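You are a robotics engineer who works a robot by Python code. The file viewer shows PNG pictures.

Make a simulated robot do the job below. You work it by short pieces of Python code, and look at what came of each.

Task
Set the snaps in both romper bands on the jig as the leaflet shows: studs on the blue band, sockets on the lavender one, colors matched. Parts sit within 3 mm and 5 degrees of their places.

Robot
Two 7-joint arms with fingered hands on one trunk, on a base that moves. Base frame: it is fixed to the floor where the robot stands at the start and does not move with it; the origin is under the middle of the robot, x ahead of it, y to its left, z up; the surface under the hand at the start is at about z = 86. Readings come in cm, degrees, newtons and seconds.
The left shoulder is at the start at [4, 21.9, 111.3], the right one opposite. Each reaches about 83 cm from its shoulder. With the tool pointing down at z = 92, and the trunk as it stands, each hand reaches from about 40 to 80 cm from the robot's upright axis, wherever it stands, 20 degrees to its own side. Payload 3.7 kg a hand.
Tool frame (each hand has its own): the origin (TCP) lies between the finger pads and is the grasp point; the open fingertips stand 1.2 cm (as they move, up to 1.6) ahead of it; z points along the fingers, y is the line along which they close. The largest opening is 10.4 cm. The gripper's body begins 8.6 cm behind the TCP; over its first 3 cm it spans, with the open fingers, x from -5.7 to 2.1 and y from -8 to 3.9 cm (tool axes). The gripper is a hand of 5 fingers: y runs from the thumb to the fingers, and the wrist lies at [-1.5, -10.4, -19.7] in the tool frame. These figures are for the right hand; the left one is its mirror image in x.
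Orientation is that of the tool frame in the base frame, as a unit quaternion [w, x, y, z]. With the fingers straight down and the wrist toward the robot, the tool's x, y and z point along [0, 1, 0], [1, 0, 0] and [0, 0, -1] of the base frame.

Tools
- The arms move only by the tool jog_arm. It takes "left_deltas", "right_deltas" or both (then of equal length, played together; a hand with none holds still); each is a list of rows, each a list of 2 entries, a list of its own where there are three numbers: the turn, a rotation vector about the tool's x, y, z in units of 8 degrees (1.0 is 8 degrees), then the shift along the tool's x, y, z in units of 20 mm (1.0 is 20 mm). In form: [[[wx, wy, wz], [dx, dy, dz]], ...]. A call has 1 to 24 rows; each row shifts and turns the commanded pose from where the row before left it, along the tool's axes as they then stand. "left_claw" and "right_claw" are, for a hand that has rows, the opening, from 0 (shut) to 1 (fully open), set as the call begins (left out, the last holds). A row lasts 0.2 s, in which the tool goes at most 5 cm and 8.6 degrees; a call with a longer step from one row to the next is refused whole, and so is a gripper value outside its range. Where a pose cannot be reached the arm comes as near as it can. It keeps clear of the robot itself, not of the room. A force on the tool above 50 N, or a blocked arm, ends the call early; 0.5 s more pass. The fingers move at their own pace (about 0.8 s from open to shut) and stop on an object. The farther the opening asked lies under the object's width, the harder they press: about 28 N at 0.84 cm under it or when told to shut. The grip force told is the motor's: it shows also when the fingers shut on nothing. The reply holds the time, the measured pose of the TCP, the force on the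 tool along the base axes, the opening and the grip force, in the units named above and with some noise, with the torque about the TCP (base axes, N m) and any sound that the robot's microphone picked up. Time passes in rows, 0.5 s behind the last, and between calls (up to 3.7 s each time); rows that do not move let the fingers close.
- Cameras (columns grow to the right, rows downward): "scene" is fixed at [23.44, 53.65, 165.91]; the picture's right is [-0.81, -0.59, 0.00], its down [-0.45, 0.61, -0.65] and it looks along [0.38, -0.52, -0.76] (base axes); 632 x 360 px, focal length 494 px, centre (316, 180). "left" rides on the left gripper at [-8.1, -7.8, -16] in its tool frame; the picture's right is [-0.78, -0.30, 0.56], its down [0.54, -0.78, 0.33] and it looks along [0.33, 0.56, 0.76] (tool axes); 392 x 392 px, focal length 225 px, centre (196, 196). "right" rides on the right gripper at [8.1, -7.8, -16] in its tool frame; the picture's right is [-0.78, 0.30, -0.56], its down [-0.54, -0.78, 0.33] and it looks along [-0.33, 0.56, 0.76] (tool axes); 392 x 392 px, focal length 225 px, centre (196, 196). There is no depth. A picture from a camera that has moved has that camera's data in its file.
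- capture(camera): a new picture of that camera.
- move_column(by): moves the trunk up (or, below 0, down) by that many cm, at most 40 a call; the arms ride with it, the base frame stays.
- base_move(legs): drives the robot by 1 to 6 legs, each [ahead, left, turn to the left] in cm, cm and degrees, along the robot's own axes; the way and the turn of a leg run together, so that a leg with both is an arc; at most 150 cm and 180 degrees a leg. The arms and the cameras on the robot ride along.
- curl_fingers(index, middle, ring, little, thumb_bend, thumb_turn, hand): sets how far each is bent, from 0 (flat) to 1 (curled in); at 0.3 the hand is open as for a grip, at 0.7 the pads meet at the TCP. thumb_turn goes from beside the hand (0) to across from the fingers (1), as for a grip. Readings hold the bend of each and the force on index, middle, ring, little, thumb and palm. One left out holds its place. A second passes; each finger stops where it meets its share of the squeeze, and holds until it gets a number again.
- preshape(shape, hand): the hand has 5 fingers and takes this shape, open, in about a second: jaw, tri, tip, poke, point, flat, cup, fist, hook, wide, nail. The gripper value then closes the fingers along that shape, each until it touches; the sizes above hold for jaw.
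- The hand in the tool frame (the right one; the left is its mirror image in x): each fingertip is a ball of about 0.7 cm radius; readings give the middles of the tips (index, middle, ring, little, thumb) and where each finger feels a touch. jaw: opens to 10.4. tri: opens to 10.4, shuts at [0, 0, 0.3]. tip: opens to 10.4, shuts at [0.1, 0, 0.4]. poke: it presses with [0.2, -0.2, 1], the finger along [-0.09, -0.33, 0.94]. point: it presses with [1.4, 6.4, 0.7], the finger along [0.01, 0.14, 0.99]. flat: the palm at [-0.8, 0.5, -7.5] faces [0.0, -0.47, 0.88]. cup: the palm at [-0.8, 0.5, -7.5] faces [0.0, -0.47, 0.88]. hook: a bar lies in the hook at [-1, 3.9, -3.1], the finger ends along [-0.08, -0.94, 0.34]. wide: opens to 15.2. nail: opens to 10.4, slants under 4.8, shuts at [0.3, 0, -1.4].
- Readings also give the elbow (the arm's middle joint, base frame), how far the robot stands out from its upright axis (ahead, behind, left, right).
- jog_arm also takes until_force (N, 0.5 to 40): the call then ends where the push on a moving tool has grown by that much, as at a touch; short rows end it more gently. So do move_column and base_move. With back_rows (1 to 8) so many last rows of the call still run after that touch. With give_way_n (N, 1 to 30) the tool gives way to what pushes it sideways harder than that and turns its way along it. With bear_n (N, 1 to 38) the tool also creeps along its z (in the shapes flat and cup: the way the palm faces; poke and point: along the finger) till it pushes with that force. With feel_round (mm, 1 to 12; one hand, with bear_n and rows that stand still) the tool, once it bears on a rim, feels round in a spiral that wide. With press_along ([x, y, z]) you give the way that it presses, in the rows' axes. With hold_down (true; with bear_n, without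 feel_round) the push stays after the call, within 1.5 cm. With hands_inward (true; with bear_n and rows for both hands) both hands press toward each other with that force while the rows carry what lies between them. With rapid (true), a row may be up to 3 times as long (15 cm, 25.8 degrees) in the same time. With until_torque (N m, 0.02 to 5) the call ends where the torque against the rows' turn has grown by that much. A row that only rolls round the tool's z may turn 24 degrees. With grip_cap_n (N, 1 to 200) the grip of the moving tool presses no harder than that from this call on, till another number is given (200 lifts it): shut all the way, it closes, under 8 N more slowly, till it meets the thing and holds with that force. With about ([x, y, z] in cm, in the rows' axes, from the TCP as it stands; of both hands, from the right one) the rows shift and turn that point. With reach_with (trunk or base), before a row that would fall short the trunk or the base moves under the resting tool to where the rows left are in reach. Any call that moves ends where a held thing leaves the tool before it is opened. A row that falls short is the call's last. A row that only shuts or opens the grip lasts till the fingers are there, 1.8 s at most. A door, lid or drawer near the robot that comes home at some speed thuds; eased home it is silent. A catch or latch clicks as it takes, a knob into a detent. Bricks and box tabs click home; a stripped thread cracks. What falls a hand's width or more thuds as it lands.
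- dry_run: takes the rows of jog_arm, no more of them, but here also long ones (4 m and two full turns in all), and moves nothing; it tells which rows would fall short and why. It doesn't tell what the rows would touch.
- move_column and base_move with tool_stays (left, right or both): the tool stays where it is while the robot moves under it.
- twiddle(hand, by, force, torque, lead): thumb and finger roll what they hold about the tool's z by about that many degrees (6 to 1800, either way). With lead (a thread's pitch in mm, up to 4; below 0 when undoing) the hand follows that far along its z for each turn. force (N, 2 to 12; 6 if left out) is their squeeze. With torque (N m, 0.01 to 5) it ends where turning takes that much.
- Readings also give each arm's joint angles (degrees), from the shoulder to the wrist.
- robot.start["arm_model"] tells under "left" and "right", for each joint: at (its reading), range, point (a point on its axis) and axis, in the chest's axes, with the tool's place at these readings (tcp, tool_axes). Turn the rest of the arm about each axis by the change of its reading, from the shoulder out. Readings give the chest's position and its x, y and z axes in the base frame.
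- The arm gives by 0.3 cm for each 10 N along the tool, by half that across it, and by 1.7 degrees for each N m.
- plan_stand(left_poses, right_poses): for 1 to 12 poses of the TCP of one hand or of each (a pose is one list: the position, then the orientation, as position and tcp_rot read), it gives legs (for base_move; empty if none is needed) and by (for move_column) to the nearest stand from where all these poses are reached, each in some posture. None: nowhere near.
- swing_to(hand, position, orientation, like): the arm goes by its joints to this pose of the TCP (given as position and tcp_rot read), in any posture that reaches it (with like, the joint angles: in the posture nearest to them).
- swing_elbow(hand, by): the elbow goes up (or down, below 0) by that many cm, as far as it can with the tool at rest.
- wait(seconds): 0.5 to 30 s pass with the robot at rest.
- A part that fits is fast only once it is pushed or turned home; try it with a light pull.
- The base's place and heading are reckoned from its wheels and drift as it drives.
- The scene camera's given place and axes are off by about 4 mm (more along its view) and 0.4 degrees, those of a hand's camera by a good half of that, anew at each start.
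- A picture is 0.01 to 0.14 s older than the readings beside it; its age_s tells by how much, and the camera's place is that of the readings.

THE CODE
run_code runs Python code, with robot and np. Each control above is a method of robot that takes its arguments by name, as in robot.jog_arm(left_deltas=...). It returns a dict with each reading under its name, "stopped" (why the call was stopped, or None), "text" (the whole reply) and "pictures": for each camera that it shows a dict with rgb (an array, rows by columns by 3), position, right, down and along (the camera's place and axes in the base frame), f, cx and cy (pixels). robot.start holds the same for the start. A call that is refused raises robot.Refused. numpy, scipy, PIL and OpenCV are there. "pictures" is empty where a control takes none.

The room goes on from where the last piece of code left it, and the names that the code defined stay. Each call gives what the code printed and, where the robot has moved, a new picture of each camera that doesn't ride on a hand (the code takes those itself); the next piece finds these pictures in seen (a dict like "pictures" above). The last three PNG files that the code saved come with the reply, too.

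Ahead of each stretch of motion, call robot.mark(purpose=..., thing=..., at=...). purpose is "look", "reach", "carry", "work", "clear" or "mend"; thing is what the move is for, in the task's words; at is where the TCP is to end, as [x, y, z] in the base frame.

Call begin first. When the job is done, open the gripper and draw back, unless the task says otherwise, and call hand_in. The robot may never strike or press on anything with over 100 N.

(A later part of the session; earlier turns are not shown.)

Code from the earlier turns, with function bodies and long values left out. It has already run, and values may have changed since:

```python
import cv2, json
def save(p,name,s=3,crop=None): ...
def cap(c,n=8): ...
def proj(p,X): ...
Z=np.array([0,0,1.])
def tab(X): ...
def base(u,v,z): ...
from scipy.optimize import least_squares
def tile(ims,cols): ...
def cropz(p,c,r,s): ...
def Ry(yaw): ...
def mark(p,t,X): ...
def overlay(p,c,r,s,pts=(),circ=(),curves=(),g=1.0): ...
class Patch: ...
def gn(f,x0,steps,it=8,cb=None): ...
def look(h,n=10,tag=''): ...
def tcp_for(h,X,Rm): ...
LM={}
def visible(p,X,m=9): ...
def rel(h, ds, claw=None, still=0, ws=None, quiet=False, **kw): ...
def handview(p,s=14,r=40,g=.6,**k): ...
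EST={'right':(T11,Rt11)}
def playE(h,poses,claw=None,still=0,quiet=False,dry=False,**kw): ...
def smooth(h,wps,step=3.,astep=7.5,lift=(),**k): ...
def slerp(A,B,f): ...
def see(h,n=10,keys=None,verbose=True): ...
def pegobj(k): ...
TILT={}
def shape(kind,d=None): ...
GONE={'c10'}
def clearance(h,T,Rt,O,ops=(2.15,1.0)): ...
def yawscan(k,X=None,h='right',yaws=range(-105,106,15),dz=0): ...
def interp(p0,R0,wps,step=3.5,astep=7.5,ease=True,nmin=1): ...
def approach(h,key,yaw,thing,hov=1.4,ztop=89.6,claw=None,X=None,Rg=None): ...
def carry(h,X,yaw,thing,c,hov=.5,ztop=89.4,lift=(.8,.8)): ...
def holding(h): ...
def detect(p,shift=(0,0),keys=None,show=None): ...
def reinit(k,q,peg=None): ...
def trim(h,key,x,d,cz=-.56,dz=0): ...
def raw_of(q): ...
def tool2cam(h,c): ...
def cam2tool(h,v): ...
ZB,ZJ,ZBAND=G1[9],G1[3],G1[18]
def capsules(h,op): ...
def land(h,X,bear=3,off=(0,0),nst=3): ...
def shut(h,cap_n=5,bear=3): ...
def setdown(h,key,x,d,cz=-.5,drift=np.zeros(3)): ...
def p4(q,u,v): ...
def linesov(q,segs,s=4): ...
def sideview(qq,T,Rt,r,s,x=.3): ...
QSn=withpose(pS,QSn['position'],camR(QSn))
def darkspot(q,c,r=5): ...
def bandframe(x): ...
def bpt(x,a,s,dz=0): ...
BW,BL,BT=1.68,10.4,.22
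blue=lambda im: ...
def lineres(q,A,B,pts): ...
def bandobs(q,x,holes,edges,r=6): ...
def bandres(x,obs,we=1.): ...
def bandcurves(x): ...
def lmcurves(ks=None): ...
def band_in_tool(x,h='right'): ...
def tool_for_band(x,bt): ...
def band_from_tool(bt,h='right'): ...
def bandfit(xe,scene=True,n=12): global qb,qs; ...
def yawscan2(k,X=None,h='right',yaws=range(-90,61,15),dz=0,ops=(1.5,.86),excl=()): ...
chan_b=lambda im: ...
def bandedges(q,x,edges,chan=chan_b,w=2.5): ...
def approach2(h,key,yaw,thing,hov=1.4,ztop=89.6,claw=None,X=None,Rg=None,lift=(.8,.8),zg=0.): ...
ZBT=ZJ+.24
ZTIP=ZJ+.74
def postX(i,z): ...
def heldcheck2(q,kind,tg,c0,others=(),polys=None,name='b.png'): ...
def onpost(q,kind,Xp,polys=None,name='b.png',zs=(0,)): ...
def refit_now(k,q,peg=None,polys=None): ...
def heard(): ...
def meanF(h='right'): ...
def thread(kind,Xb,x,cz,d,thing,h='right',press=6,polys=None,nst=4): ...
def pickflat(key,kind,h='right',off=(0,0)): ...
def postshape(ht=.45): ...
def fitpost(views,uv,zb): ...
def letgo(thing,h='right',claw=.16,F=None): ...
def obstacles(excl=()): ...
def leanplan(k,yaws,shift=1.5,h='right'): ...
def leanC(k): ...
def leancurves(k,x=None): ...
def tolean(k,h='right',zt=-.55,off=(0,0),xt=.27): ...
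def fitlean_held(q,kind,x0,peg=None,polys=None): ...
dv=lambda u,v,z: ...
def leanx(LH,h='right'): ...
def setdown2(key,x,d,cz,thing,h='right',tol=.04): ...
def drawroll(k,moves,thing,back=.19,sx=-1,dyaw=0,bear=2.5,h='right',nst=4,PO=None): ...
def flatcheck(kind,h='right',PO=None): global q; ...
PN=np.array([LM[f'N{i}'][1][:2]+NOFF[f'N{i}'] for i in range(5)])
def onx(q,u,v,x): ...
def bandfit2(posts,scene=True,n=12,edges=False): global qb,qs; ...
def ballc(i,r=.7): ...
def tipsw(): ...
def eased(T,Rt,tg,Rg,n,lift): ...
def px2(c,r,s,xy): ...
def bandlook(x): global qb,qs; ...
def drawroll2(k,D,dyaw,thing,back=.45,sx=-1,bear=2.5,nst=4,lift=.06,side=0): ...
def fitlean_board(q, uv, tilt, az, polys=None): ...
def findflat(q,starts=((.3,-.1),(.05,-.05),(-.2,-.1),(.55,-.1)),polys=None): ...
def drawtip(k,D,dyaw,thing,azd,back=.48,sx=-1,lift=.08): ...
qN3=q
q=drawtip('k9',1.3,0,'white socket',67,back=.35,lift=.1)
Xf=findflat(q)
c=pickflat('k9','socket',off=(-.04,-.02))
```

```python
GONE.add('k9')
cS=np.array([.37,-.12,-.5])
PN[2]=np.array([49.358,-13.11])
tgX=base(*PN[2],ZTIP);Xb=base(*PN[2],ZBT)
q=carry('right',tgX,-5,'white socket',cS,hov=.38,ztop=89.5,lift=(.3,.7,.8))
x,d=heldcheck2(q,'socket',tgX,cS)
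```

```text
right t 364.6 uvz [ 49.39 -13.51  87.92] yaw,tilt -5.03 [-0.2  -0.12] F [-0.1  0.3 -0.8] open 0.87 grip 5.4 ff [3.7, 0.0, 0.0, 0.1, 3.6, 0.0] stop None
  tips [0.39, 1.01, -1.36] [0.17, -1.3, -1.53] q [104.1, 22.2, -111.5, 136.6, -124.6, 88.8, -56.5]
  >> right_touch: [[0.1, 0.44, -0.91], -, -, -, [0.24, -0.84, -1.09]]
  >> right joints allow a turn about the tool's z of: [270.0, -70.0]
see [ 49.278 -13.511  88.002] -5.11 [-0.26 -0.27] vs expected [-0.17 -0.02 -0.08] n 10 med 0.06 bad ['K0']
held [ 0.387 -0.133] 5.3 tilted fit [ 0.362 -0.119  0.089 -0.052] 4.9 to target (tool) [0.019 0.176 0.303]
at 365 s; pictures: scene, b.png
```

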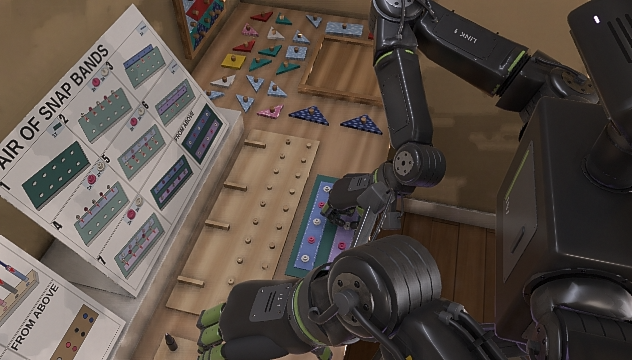

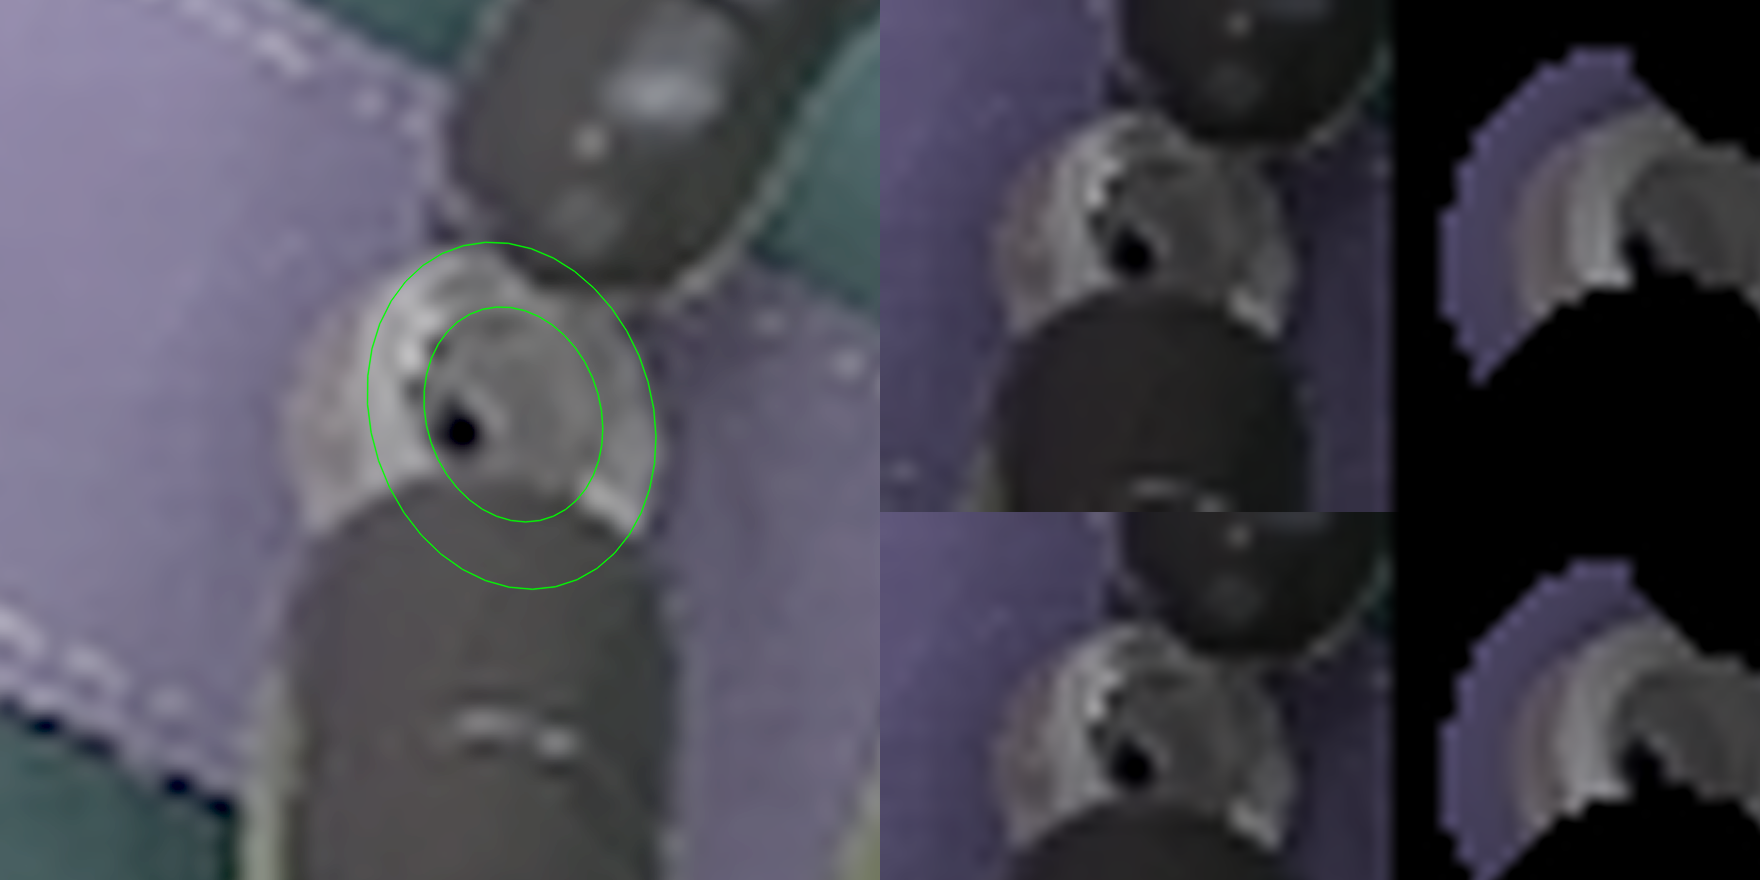

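```python
x,d=thread('socket',Xb,x,cS[2],np.array([.025,.125,.15]),'white socket',nst=7,press=9)
```

```text
right t 366.6 uvz [ 49.39 -13.4   87.39] yaw,tilt -5.03 [-0.29 -0.18] F [ 1.1 -0.4  0.2] open 0.87 grip 4.7 ff [3.7, 0.1, 0.1, 0.0, 3.7, 0.0] stop None
  tips [0.39, 1.01, -1.36] [0.17, -1.3, -1.53] q [103.4, 22.0, -112.3, 136.2, -125.8, 88.5, -56.3]
  >> right_touch: [[0.12, 0.51, -0.88], -, -, -, [0.25, -0.81, -1.13]]
  >> right joints allow a turn about the tool's z of: [270.0, -70.0]
[-0.13 -0.19  0.01]
see [ 49.412 -13.49   87.362] -4.99 [-0.28 -0.24] vs expected [ 0.13  0.02 -0.64] n 10 med 0.06 bad []
bottom over band 0.165
right t 367.8 uvz [ 49.56 -13.46  87.15] yaw,tilt -5.03 [ 0.06 -0.1 ] F [ 0.7 -0.5  8.5] open 0.94 grip 4.7 ff [8.0, 0.1, 0.1, 0.0, 7.7, 0.0] stop None
  tips [0.45, 0.98, -1.42] [0.33, -1.42, -1.41] q [103.0, 22.0, -112.7, 136.1, -126.6, 88.5, -56.1]
  >> right_touch: [[0.35, 0.81, -0.92], -, -, -, [0.27, -0.75, -1.06]]
  >> right joints allow a turn about the tool's z of: [270.0, -70.0]
  >> heard: snap
[-0.1  -0.65  6.67]
see [ 49.466 -13.532  87.159] -5.02 [-0.01 -0.08] vs expected [ 0.05 -0.04 -0.2 ] n 10 med 0.1 bad []
bottom over band -0.039 ['heard: snap']
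at 368 s; pictures: scene, b.png
```

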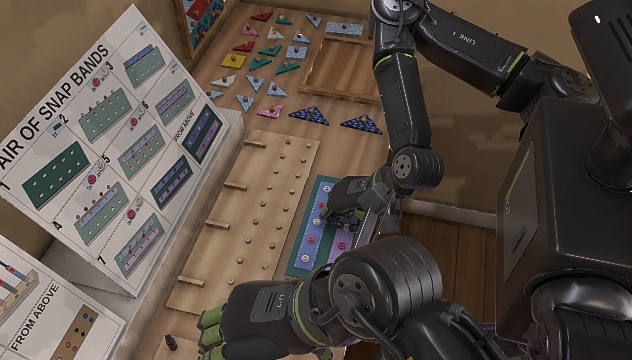

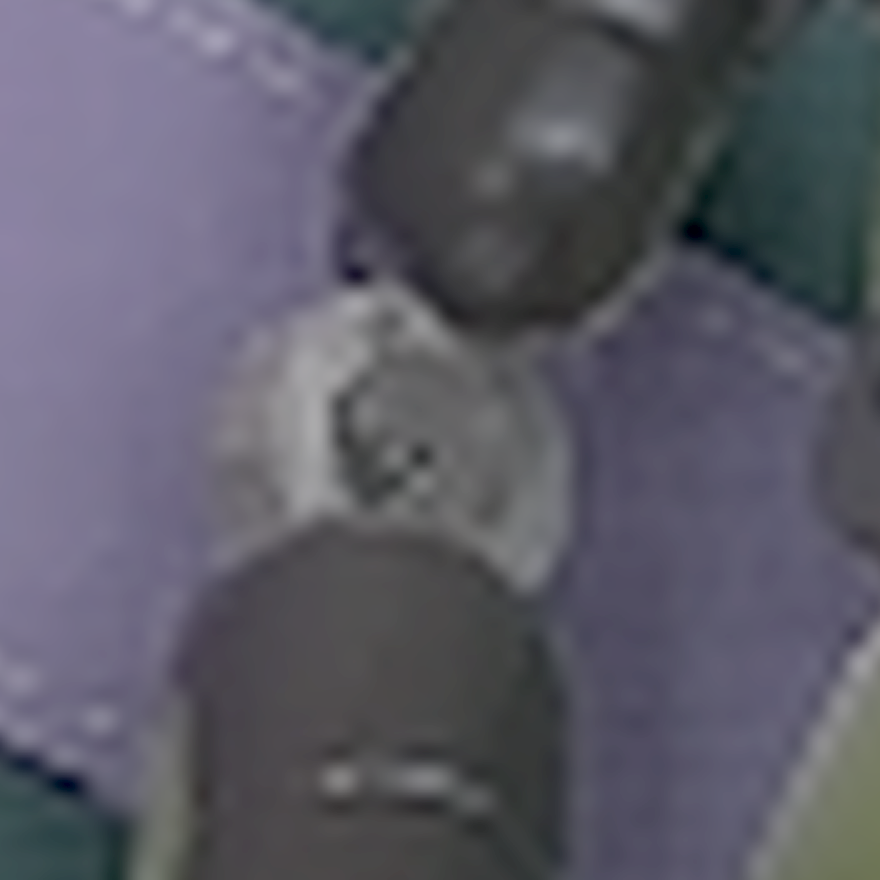

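```python
LM['K2']=['socket',np.array([*PN[2],ZBT])]
letgo('white socket',claw=.18)
T,Rt=EST['right'];tg=base(53.5,-25.5,91.5);Rg=Ry(-10)
poses=smooth('right',[(T+dv(.2,-.5,1.3),Rt),(T+dv(1.6,-4.5,2.6),slerp(Rt,Rg,.4)),(tg,Rg)],step=3.,lift=(.8,))
t=playE('right',poses,dry=True);print(t.split('\n')[0])
if t.startswith('every'):
    mark('clear','white socket',tg);playE('right',poses,still=1)
    qF=see('right',n=20)
    ps=cap('scene',14);qs=dict(QSn);qs['rgb']=ps['rgb']
    save(cropz(qF,(130,190),130,6),'a.png',1)
    save(overlay(qs,proj(qs,base(52.3,-13,ZJ)),60,12,g=.8),'b.png',1)
```

```text
every row is in reach
right t 370.8 uvz [ 53.48 -25.46  91.62] yaw,tilt -9.77 [-0.01  0.26] F [-0.4  0.1  1. ] open 1.92 grip 0.0 ff [0.1, 0.1, 0.1, 0.0, 0.1, 0.0] stop None
  tips [0.36, 1.64, -1.37] [0.22, -1.71, -1.53] q [111.7, 50.8, -114.2, 138.7, -123.6, 80.5, -77.6]
  >> right joints allow a turn about the tool's z of: [290.0, -60.0]
see [ 53.505 -25.512  91.577] -9.74 [-0.07  0.22] vs expected [ 0.01 -0.01  0.08] n 9 med 0.07 bad ['K3']
at 371 s; pictures: scene, a.png, b.png
```

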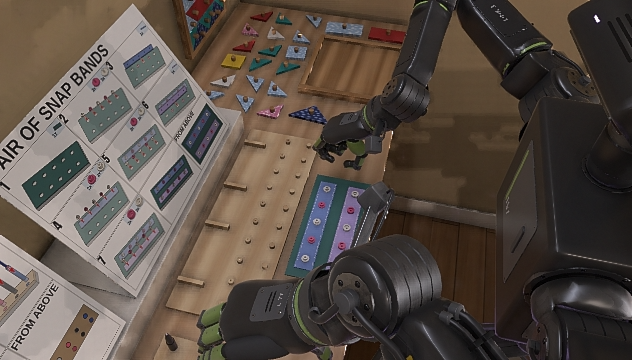

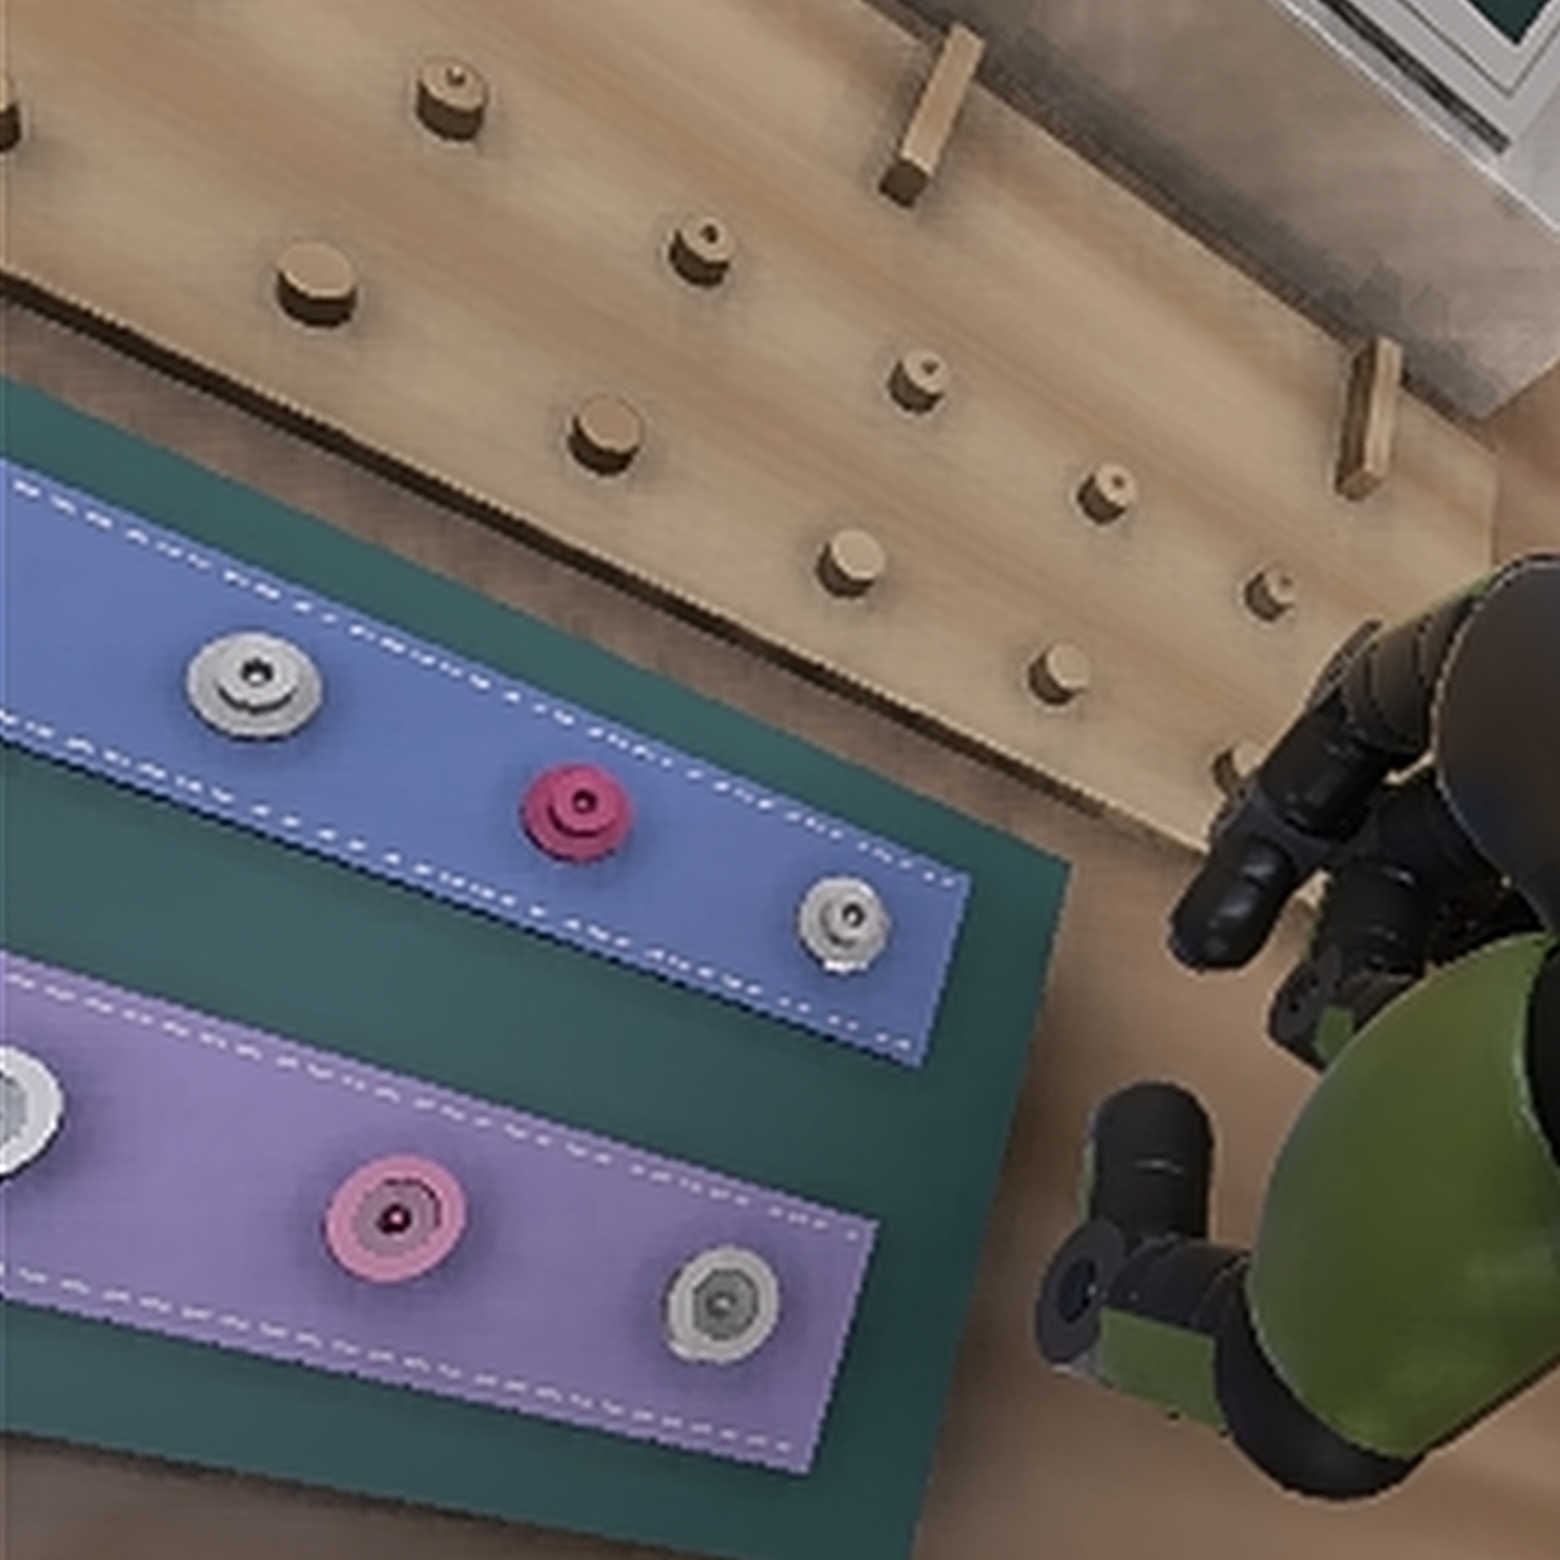

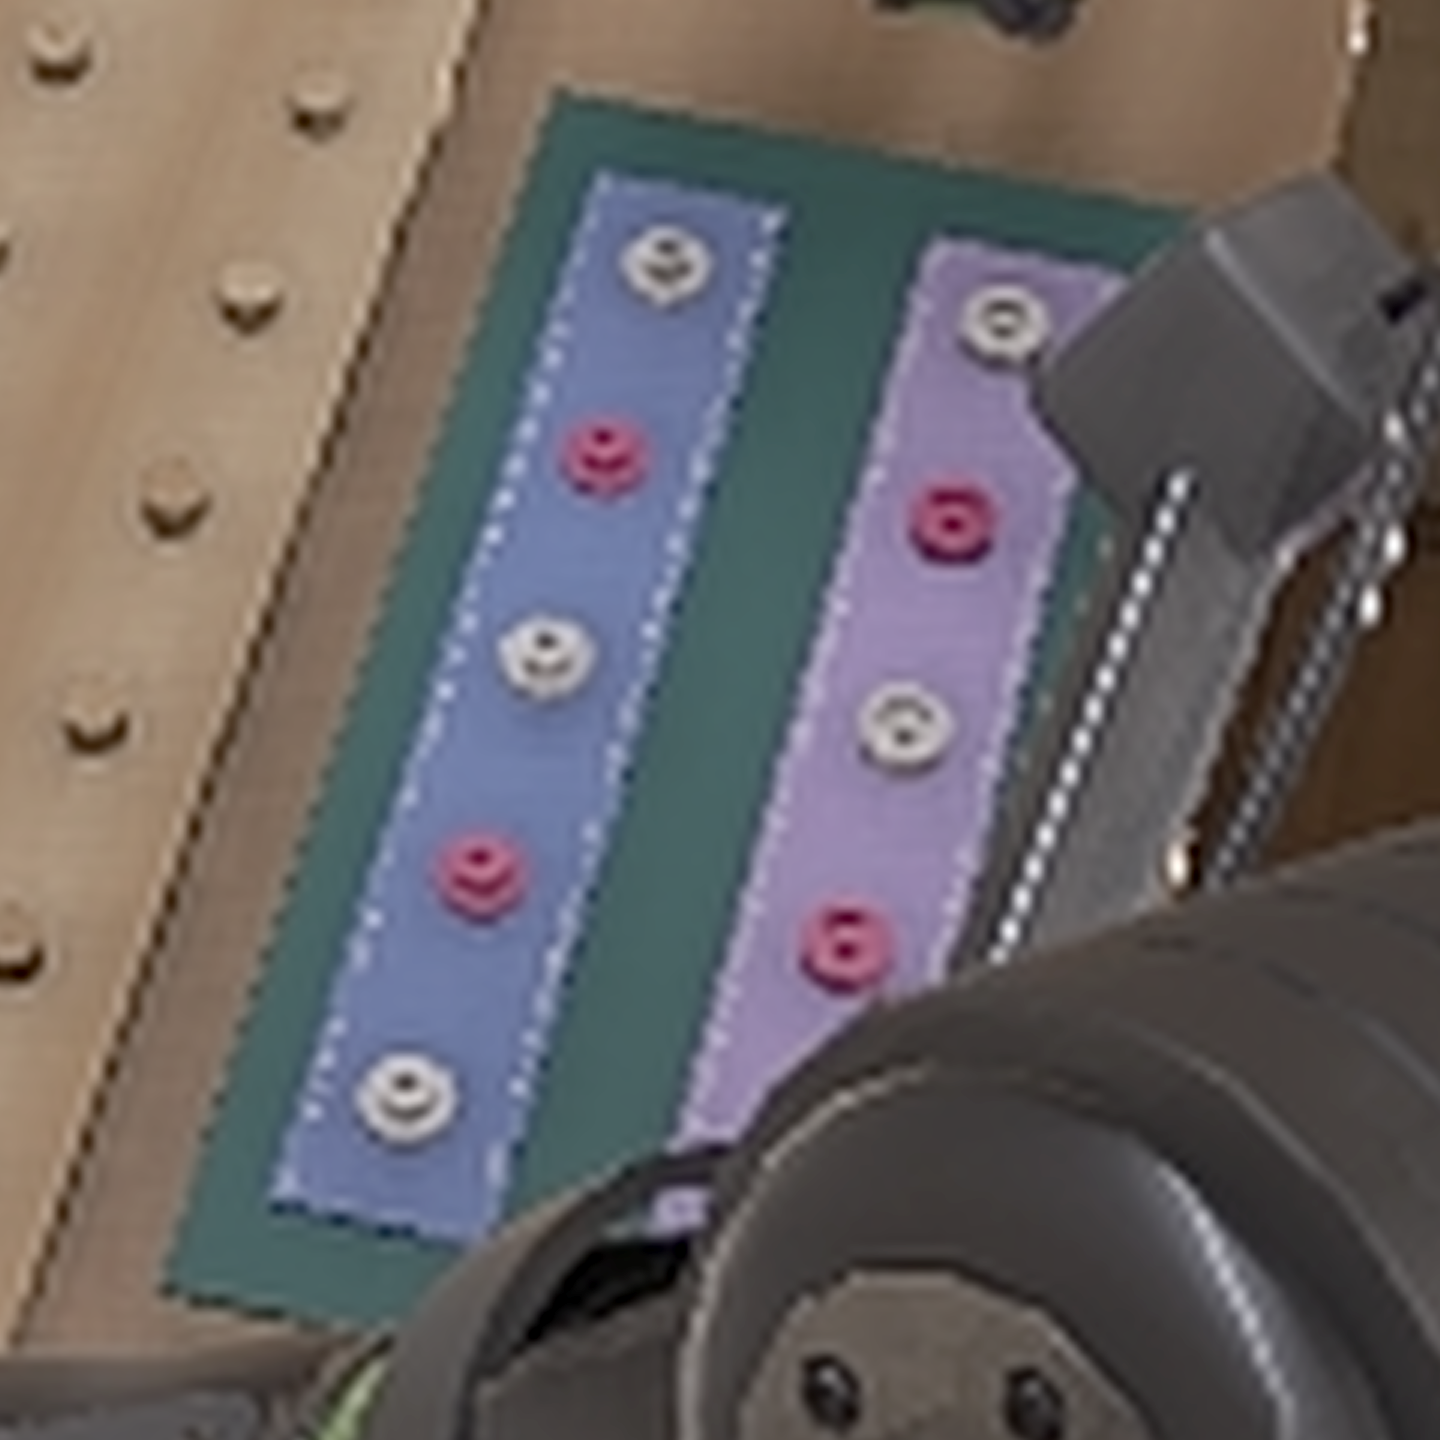

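```python
def measure(views):
    for kind,row,nom in(('stud',[LM['S%d'%i][1] for i in range(5)],'F'),('socket',[LM['K%d'%i][1] for i in range(5)],'N')):
        for i,X0 in enumerate(row):
            vs=[v for v in views if visible(v,base(*X0)+Z*.3,11)]
            if not vs: continue
            pts=[Patch(v,base(*X0)+Z*.25,1.05) for v in vs]
            ob=lambda x:[(base(x[0],x[1],X0[2]),base(x[2],x[3],1)/np.linalg.norm([x[2],x[3],1]),shape(kind))]
            x,e=gn(lambda x:np.concatenate([pt.res(ob(x)) for pt in pts]),[X0[0],X0[1],0,0],[.025,.025,.04,.04],8,lambda x:[pt.reweight(ob(x)) for pt in pts])
            print(kind,i,len(vs),'off well (mm)',((x[:2]-LM[nom+str(i)][1][:2])*10).round(1),'tilt deg',np.degrees(x[2:]).round(1),round(e,1))
measure([qF])
T,Rt=EST['right'];tg=base(55,-29,104);Rg=Ry(-10)
poses=smooth('right',[(T+(tg-T)*.5+Z*.5,Rt),(tg,Rg)],step=3.,lift=(.8,))
t=playE('right',poses,dry=True);print(t.split('\n')[0])
if t.startswith('every'):
    mark('clear','hands clear of the jig',tg);playE('right',poses,claw=1.,still=2)
    qG=see('right',n=20);ql=look('left',8)
    save(tile([cropz(qG,(196,196),196,2.5),cropz(ql,(196,196),196,2.5)],2),'a.png',1)
```

```text
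stud 2 1 off well (mm) [ 0.2 -0. ] tilt deg [-1.5 -0.3] 5.5
stud 3 1 off well (mm) [ 0.5 -0.2] tilt deg [0.7 0.1] 4.8
stud 4 1 off well (mm) [ 0.1 -0.3] tilt deg [-0.3  0.8] 6.1
socket 3 1 off well (mm) [-0.  -0.3] tilt deg [-3.1  0.2] 4.9
socket 4 1 off well (mm) [-0.2  0. ] tilt deg [-2.   1.6] 5.6
every row is in reach
right t 372.7 uvz [ 55.02 -28.85 104.01] yaw,tilt -10.18 [ 0.11 -0.2 ] F [ 0.2 -0.9 -0.5] open 9.86 grip 0.0 ff [0.0, 0.1, 0.1, 0.0, 0.0, 0.1] stop None
  tips [0.01, 5.79, 0.18] [-0.04, -5.92, 0.23] q [129.0, 57.1, -106.0, 130.8, -100.1, 84.5, -97.5]
  >> right joints allow a turn about the tool's z of: [300.0, -50.0]
see [ 54.991 -28.981 103.976] -10.13 [ 0.01 -0.09] vs expected [-0.01  0.02 -0.02] n 10 med 0.07 bad []
at 373 s; pictures: scene, a.png
```

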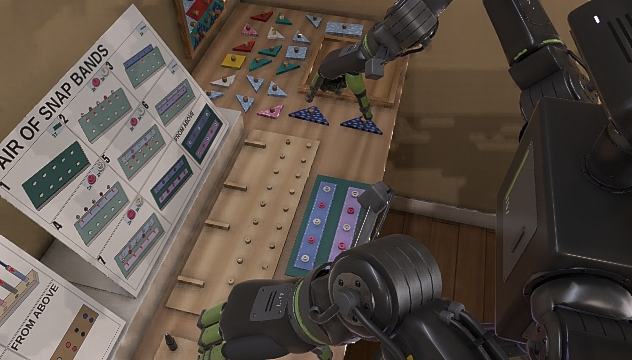

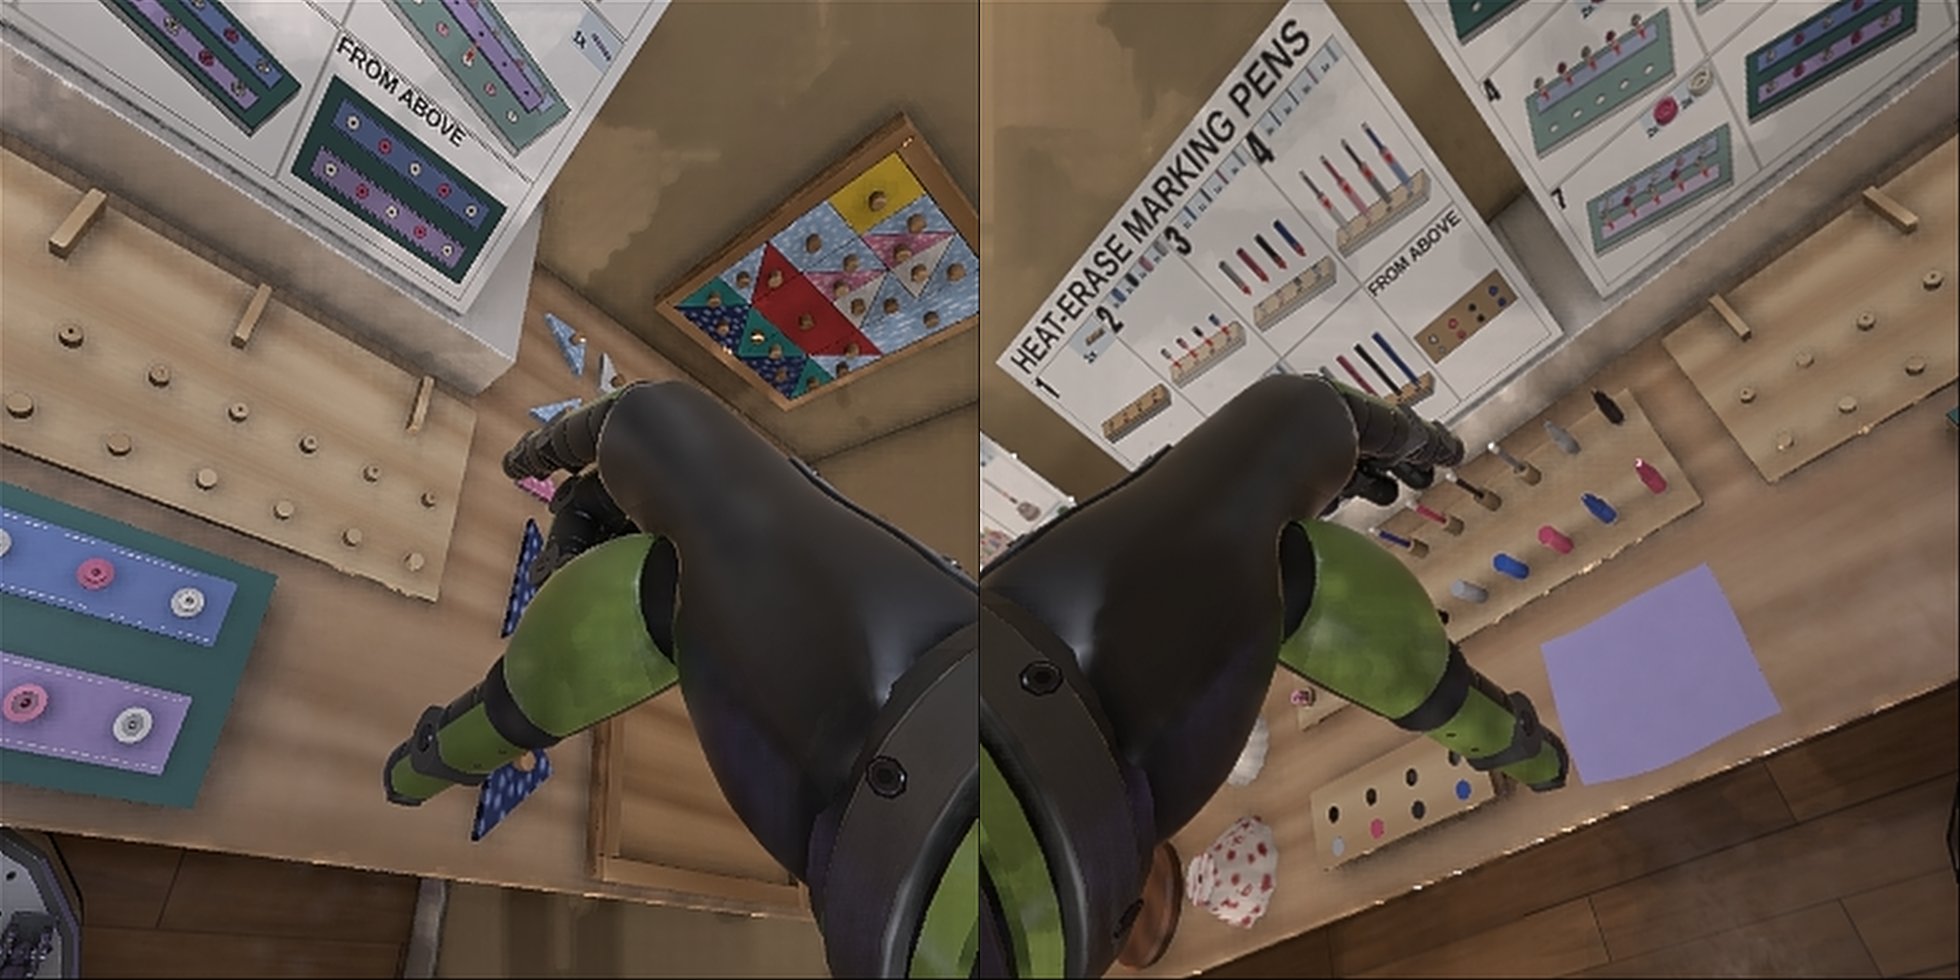

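```python
ps=cap('scene',14);qs=dict(QSn);qs['rgb']=ps['rgb']
def measure1(kind,key,well,vs):
    X0=LM[key][1];pts=[Patch(v,base(*X0)+Z*.25,1.05) for v in vs]
    ob=lambda x:[(base(x[0],x[1],X0[2]),base(x[2],x[3],1)/np.linalg.norm([x[2],x[3],1]),shape(kind))]
    x,e=gn(lambda x:np.concatenate([pt.res(ob(x)) for pt in pts]),[X0[0],X0[1],0,0],[.025,.025,.04,.04],8,lambda x:[pt.reweight(ob(x)) for pt in pts])
    print(key,len(vs),'off well (mm)',((x[:2]-LM[well][1][:2])*10).round(1),'tilt',np.degrees(x[2:]).round(1),round(e,1))
for key,well,kind,vs in(('K0','N0','socket',[q]),('K1','N1','socket',[q,qN3,qs]),('K2','N2','socket',[qs]),('K3','N3','socket',[qF,qG,qs]),('K4','N4','socket',[qF,qG]),('S0','F0','stud',[q,qs]),('S1','F1','stud',[q,qN3,qs])):
    try: measure1(kind,key,well,vs)
    except Exception as ex: print(key,ex)
for nm,row in(('lav','N'),('blue','F')):
    x0=np.array([*LM[row+'2'][1][:2],ZBT,-.47,0,0])
    ob=bandobs(qF,x0,(),[((-BW,-9.8,0),(-BW,-3,0)),((BW,-9.8,0),(BW,-3,0)),((-1.3,-BL,0),(1.3,-BL,0))])+bandobs(q,x0,(),[((-BW,9,0),(-BW,3,0)),((BW,9,0),(BW,3,0))])
    xb_=least_squares(lambda y:np.concatenate(bandres(np.r_[y[0],y[1],ZBT,y[2],0,0],ob)),x0[[0,1,3]]).x;print(nm,'offset mm',((xb_[:2]-x0[:2])*10).round(1),'yaw',(xb_[2]+.47).round(2))
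s0=robot.start['pictures']['scene']['rgb']
save(tile([cropz(q,(130,170),130,3.5),cv2.resize(s0,None,fx=1.5,fy=1.5,interpolation=cv2.INTER_CUBIC)],2),'a.png',1)
save(cv2.resize(np.vstack([s0[:,100:450],ps['rgb'].astype(np.uint8)[:,100:450]]),None,fx=2.4,fy=2.4,interpolation=cv2.INTER_CUBIC),'b.png',1)
```

```text
K0 1 off well (mm) [0.9 0.6] tilt [-4.4 -0. ] 6.1
K1 3 off well (mm) [-0.3 -0.4] tilt [-3.5  1.3] 5.0
K2 1 off well (mm) [-0.8 -0. ] tilt [-0.6  4.1] 5.6
K3 3 off well (mm) [-0.2 -0.3] tilt [0.1 0.4] 5.2
K4 2 off well (mm) [-0.2  0.1] tilt [-1.7  0.4] 5.6
S0 2 off well (mm) [0.9 0.5] tilt [-0.9 -0.4] 6.5
S1 3 off well (mm) [-0.3  0.5] tilt [1.4 0.1] 5.2
lav offset mm [-0.   0.6] yaw -0.18
blue offset mm [-0.3  0.5] yaw 0.09
at 373 s; pictures: a.png, b.png
```

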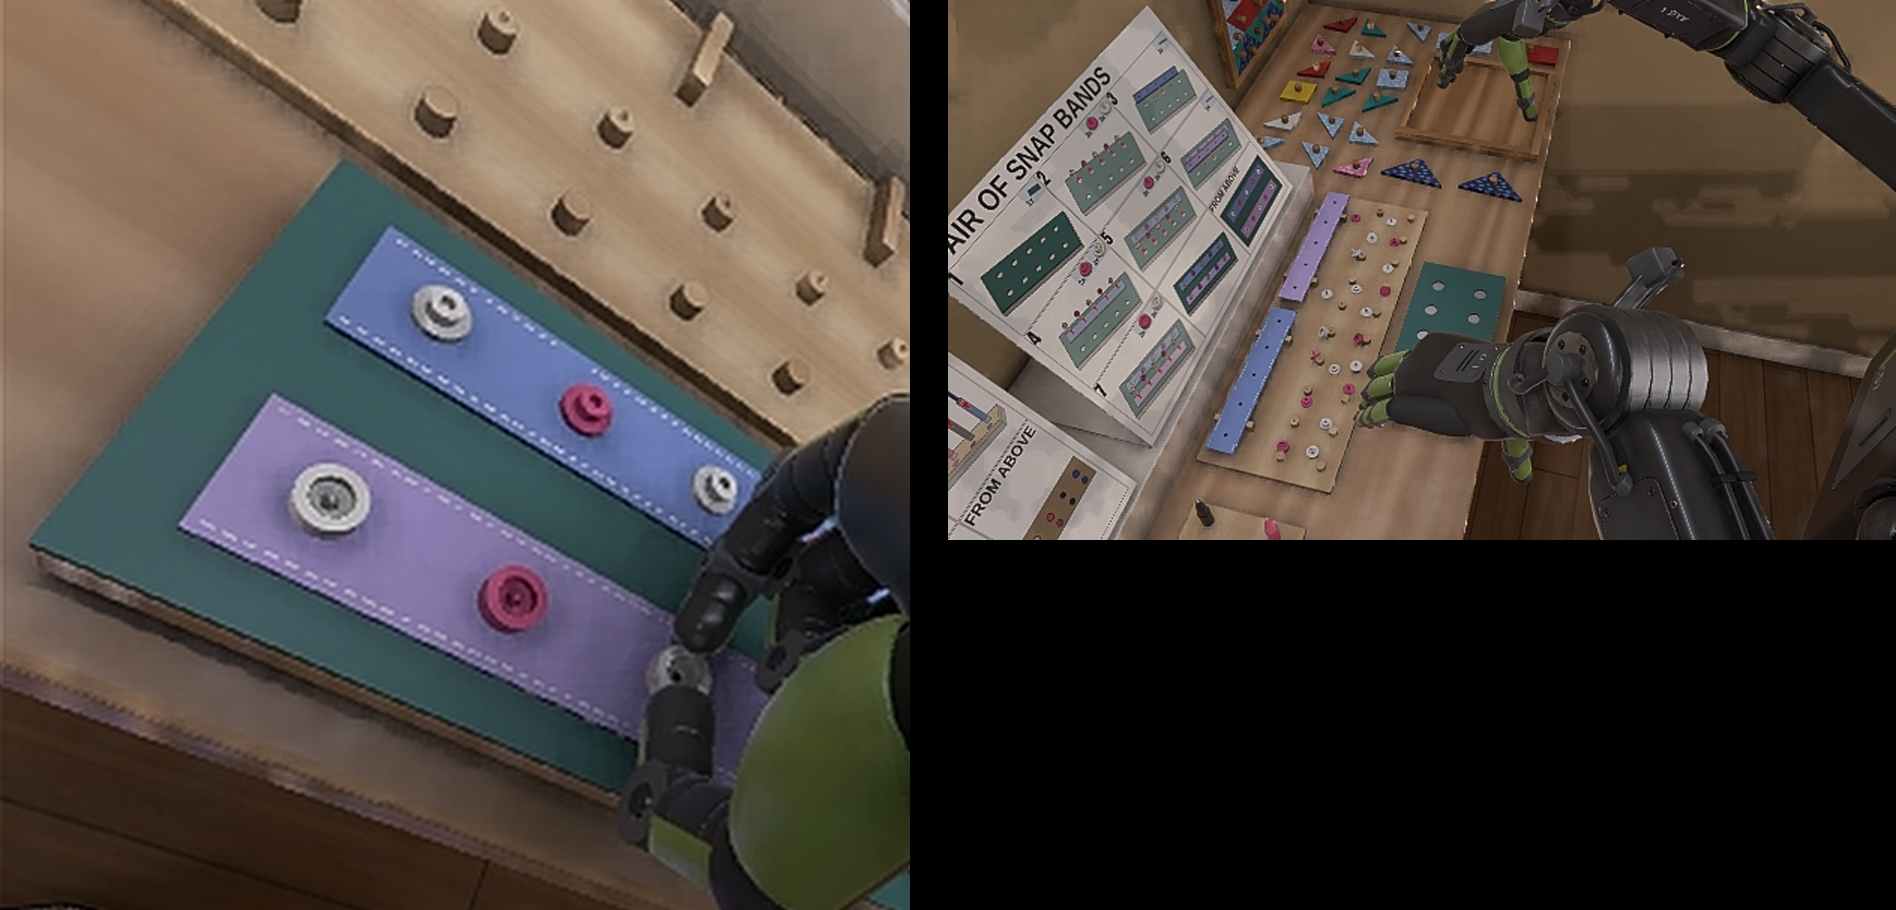

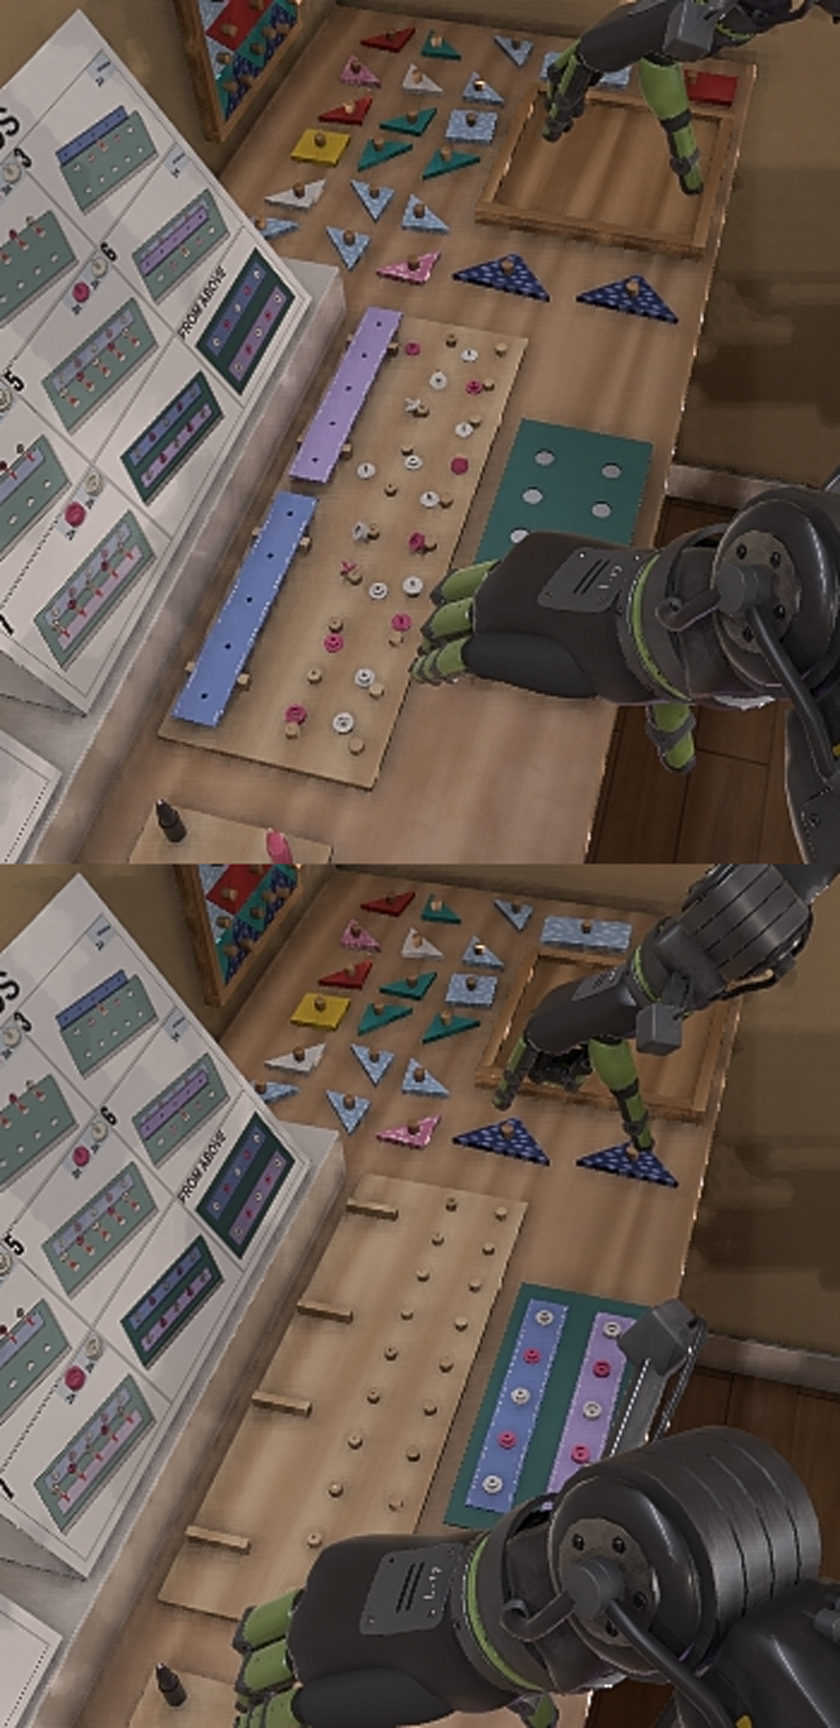

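Request:
hand_in()

```text
Handed in.
```

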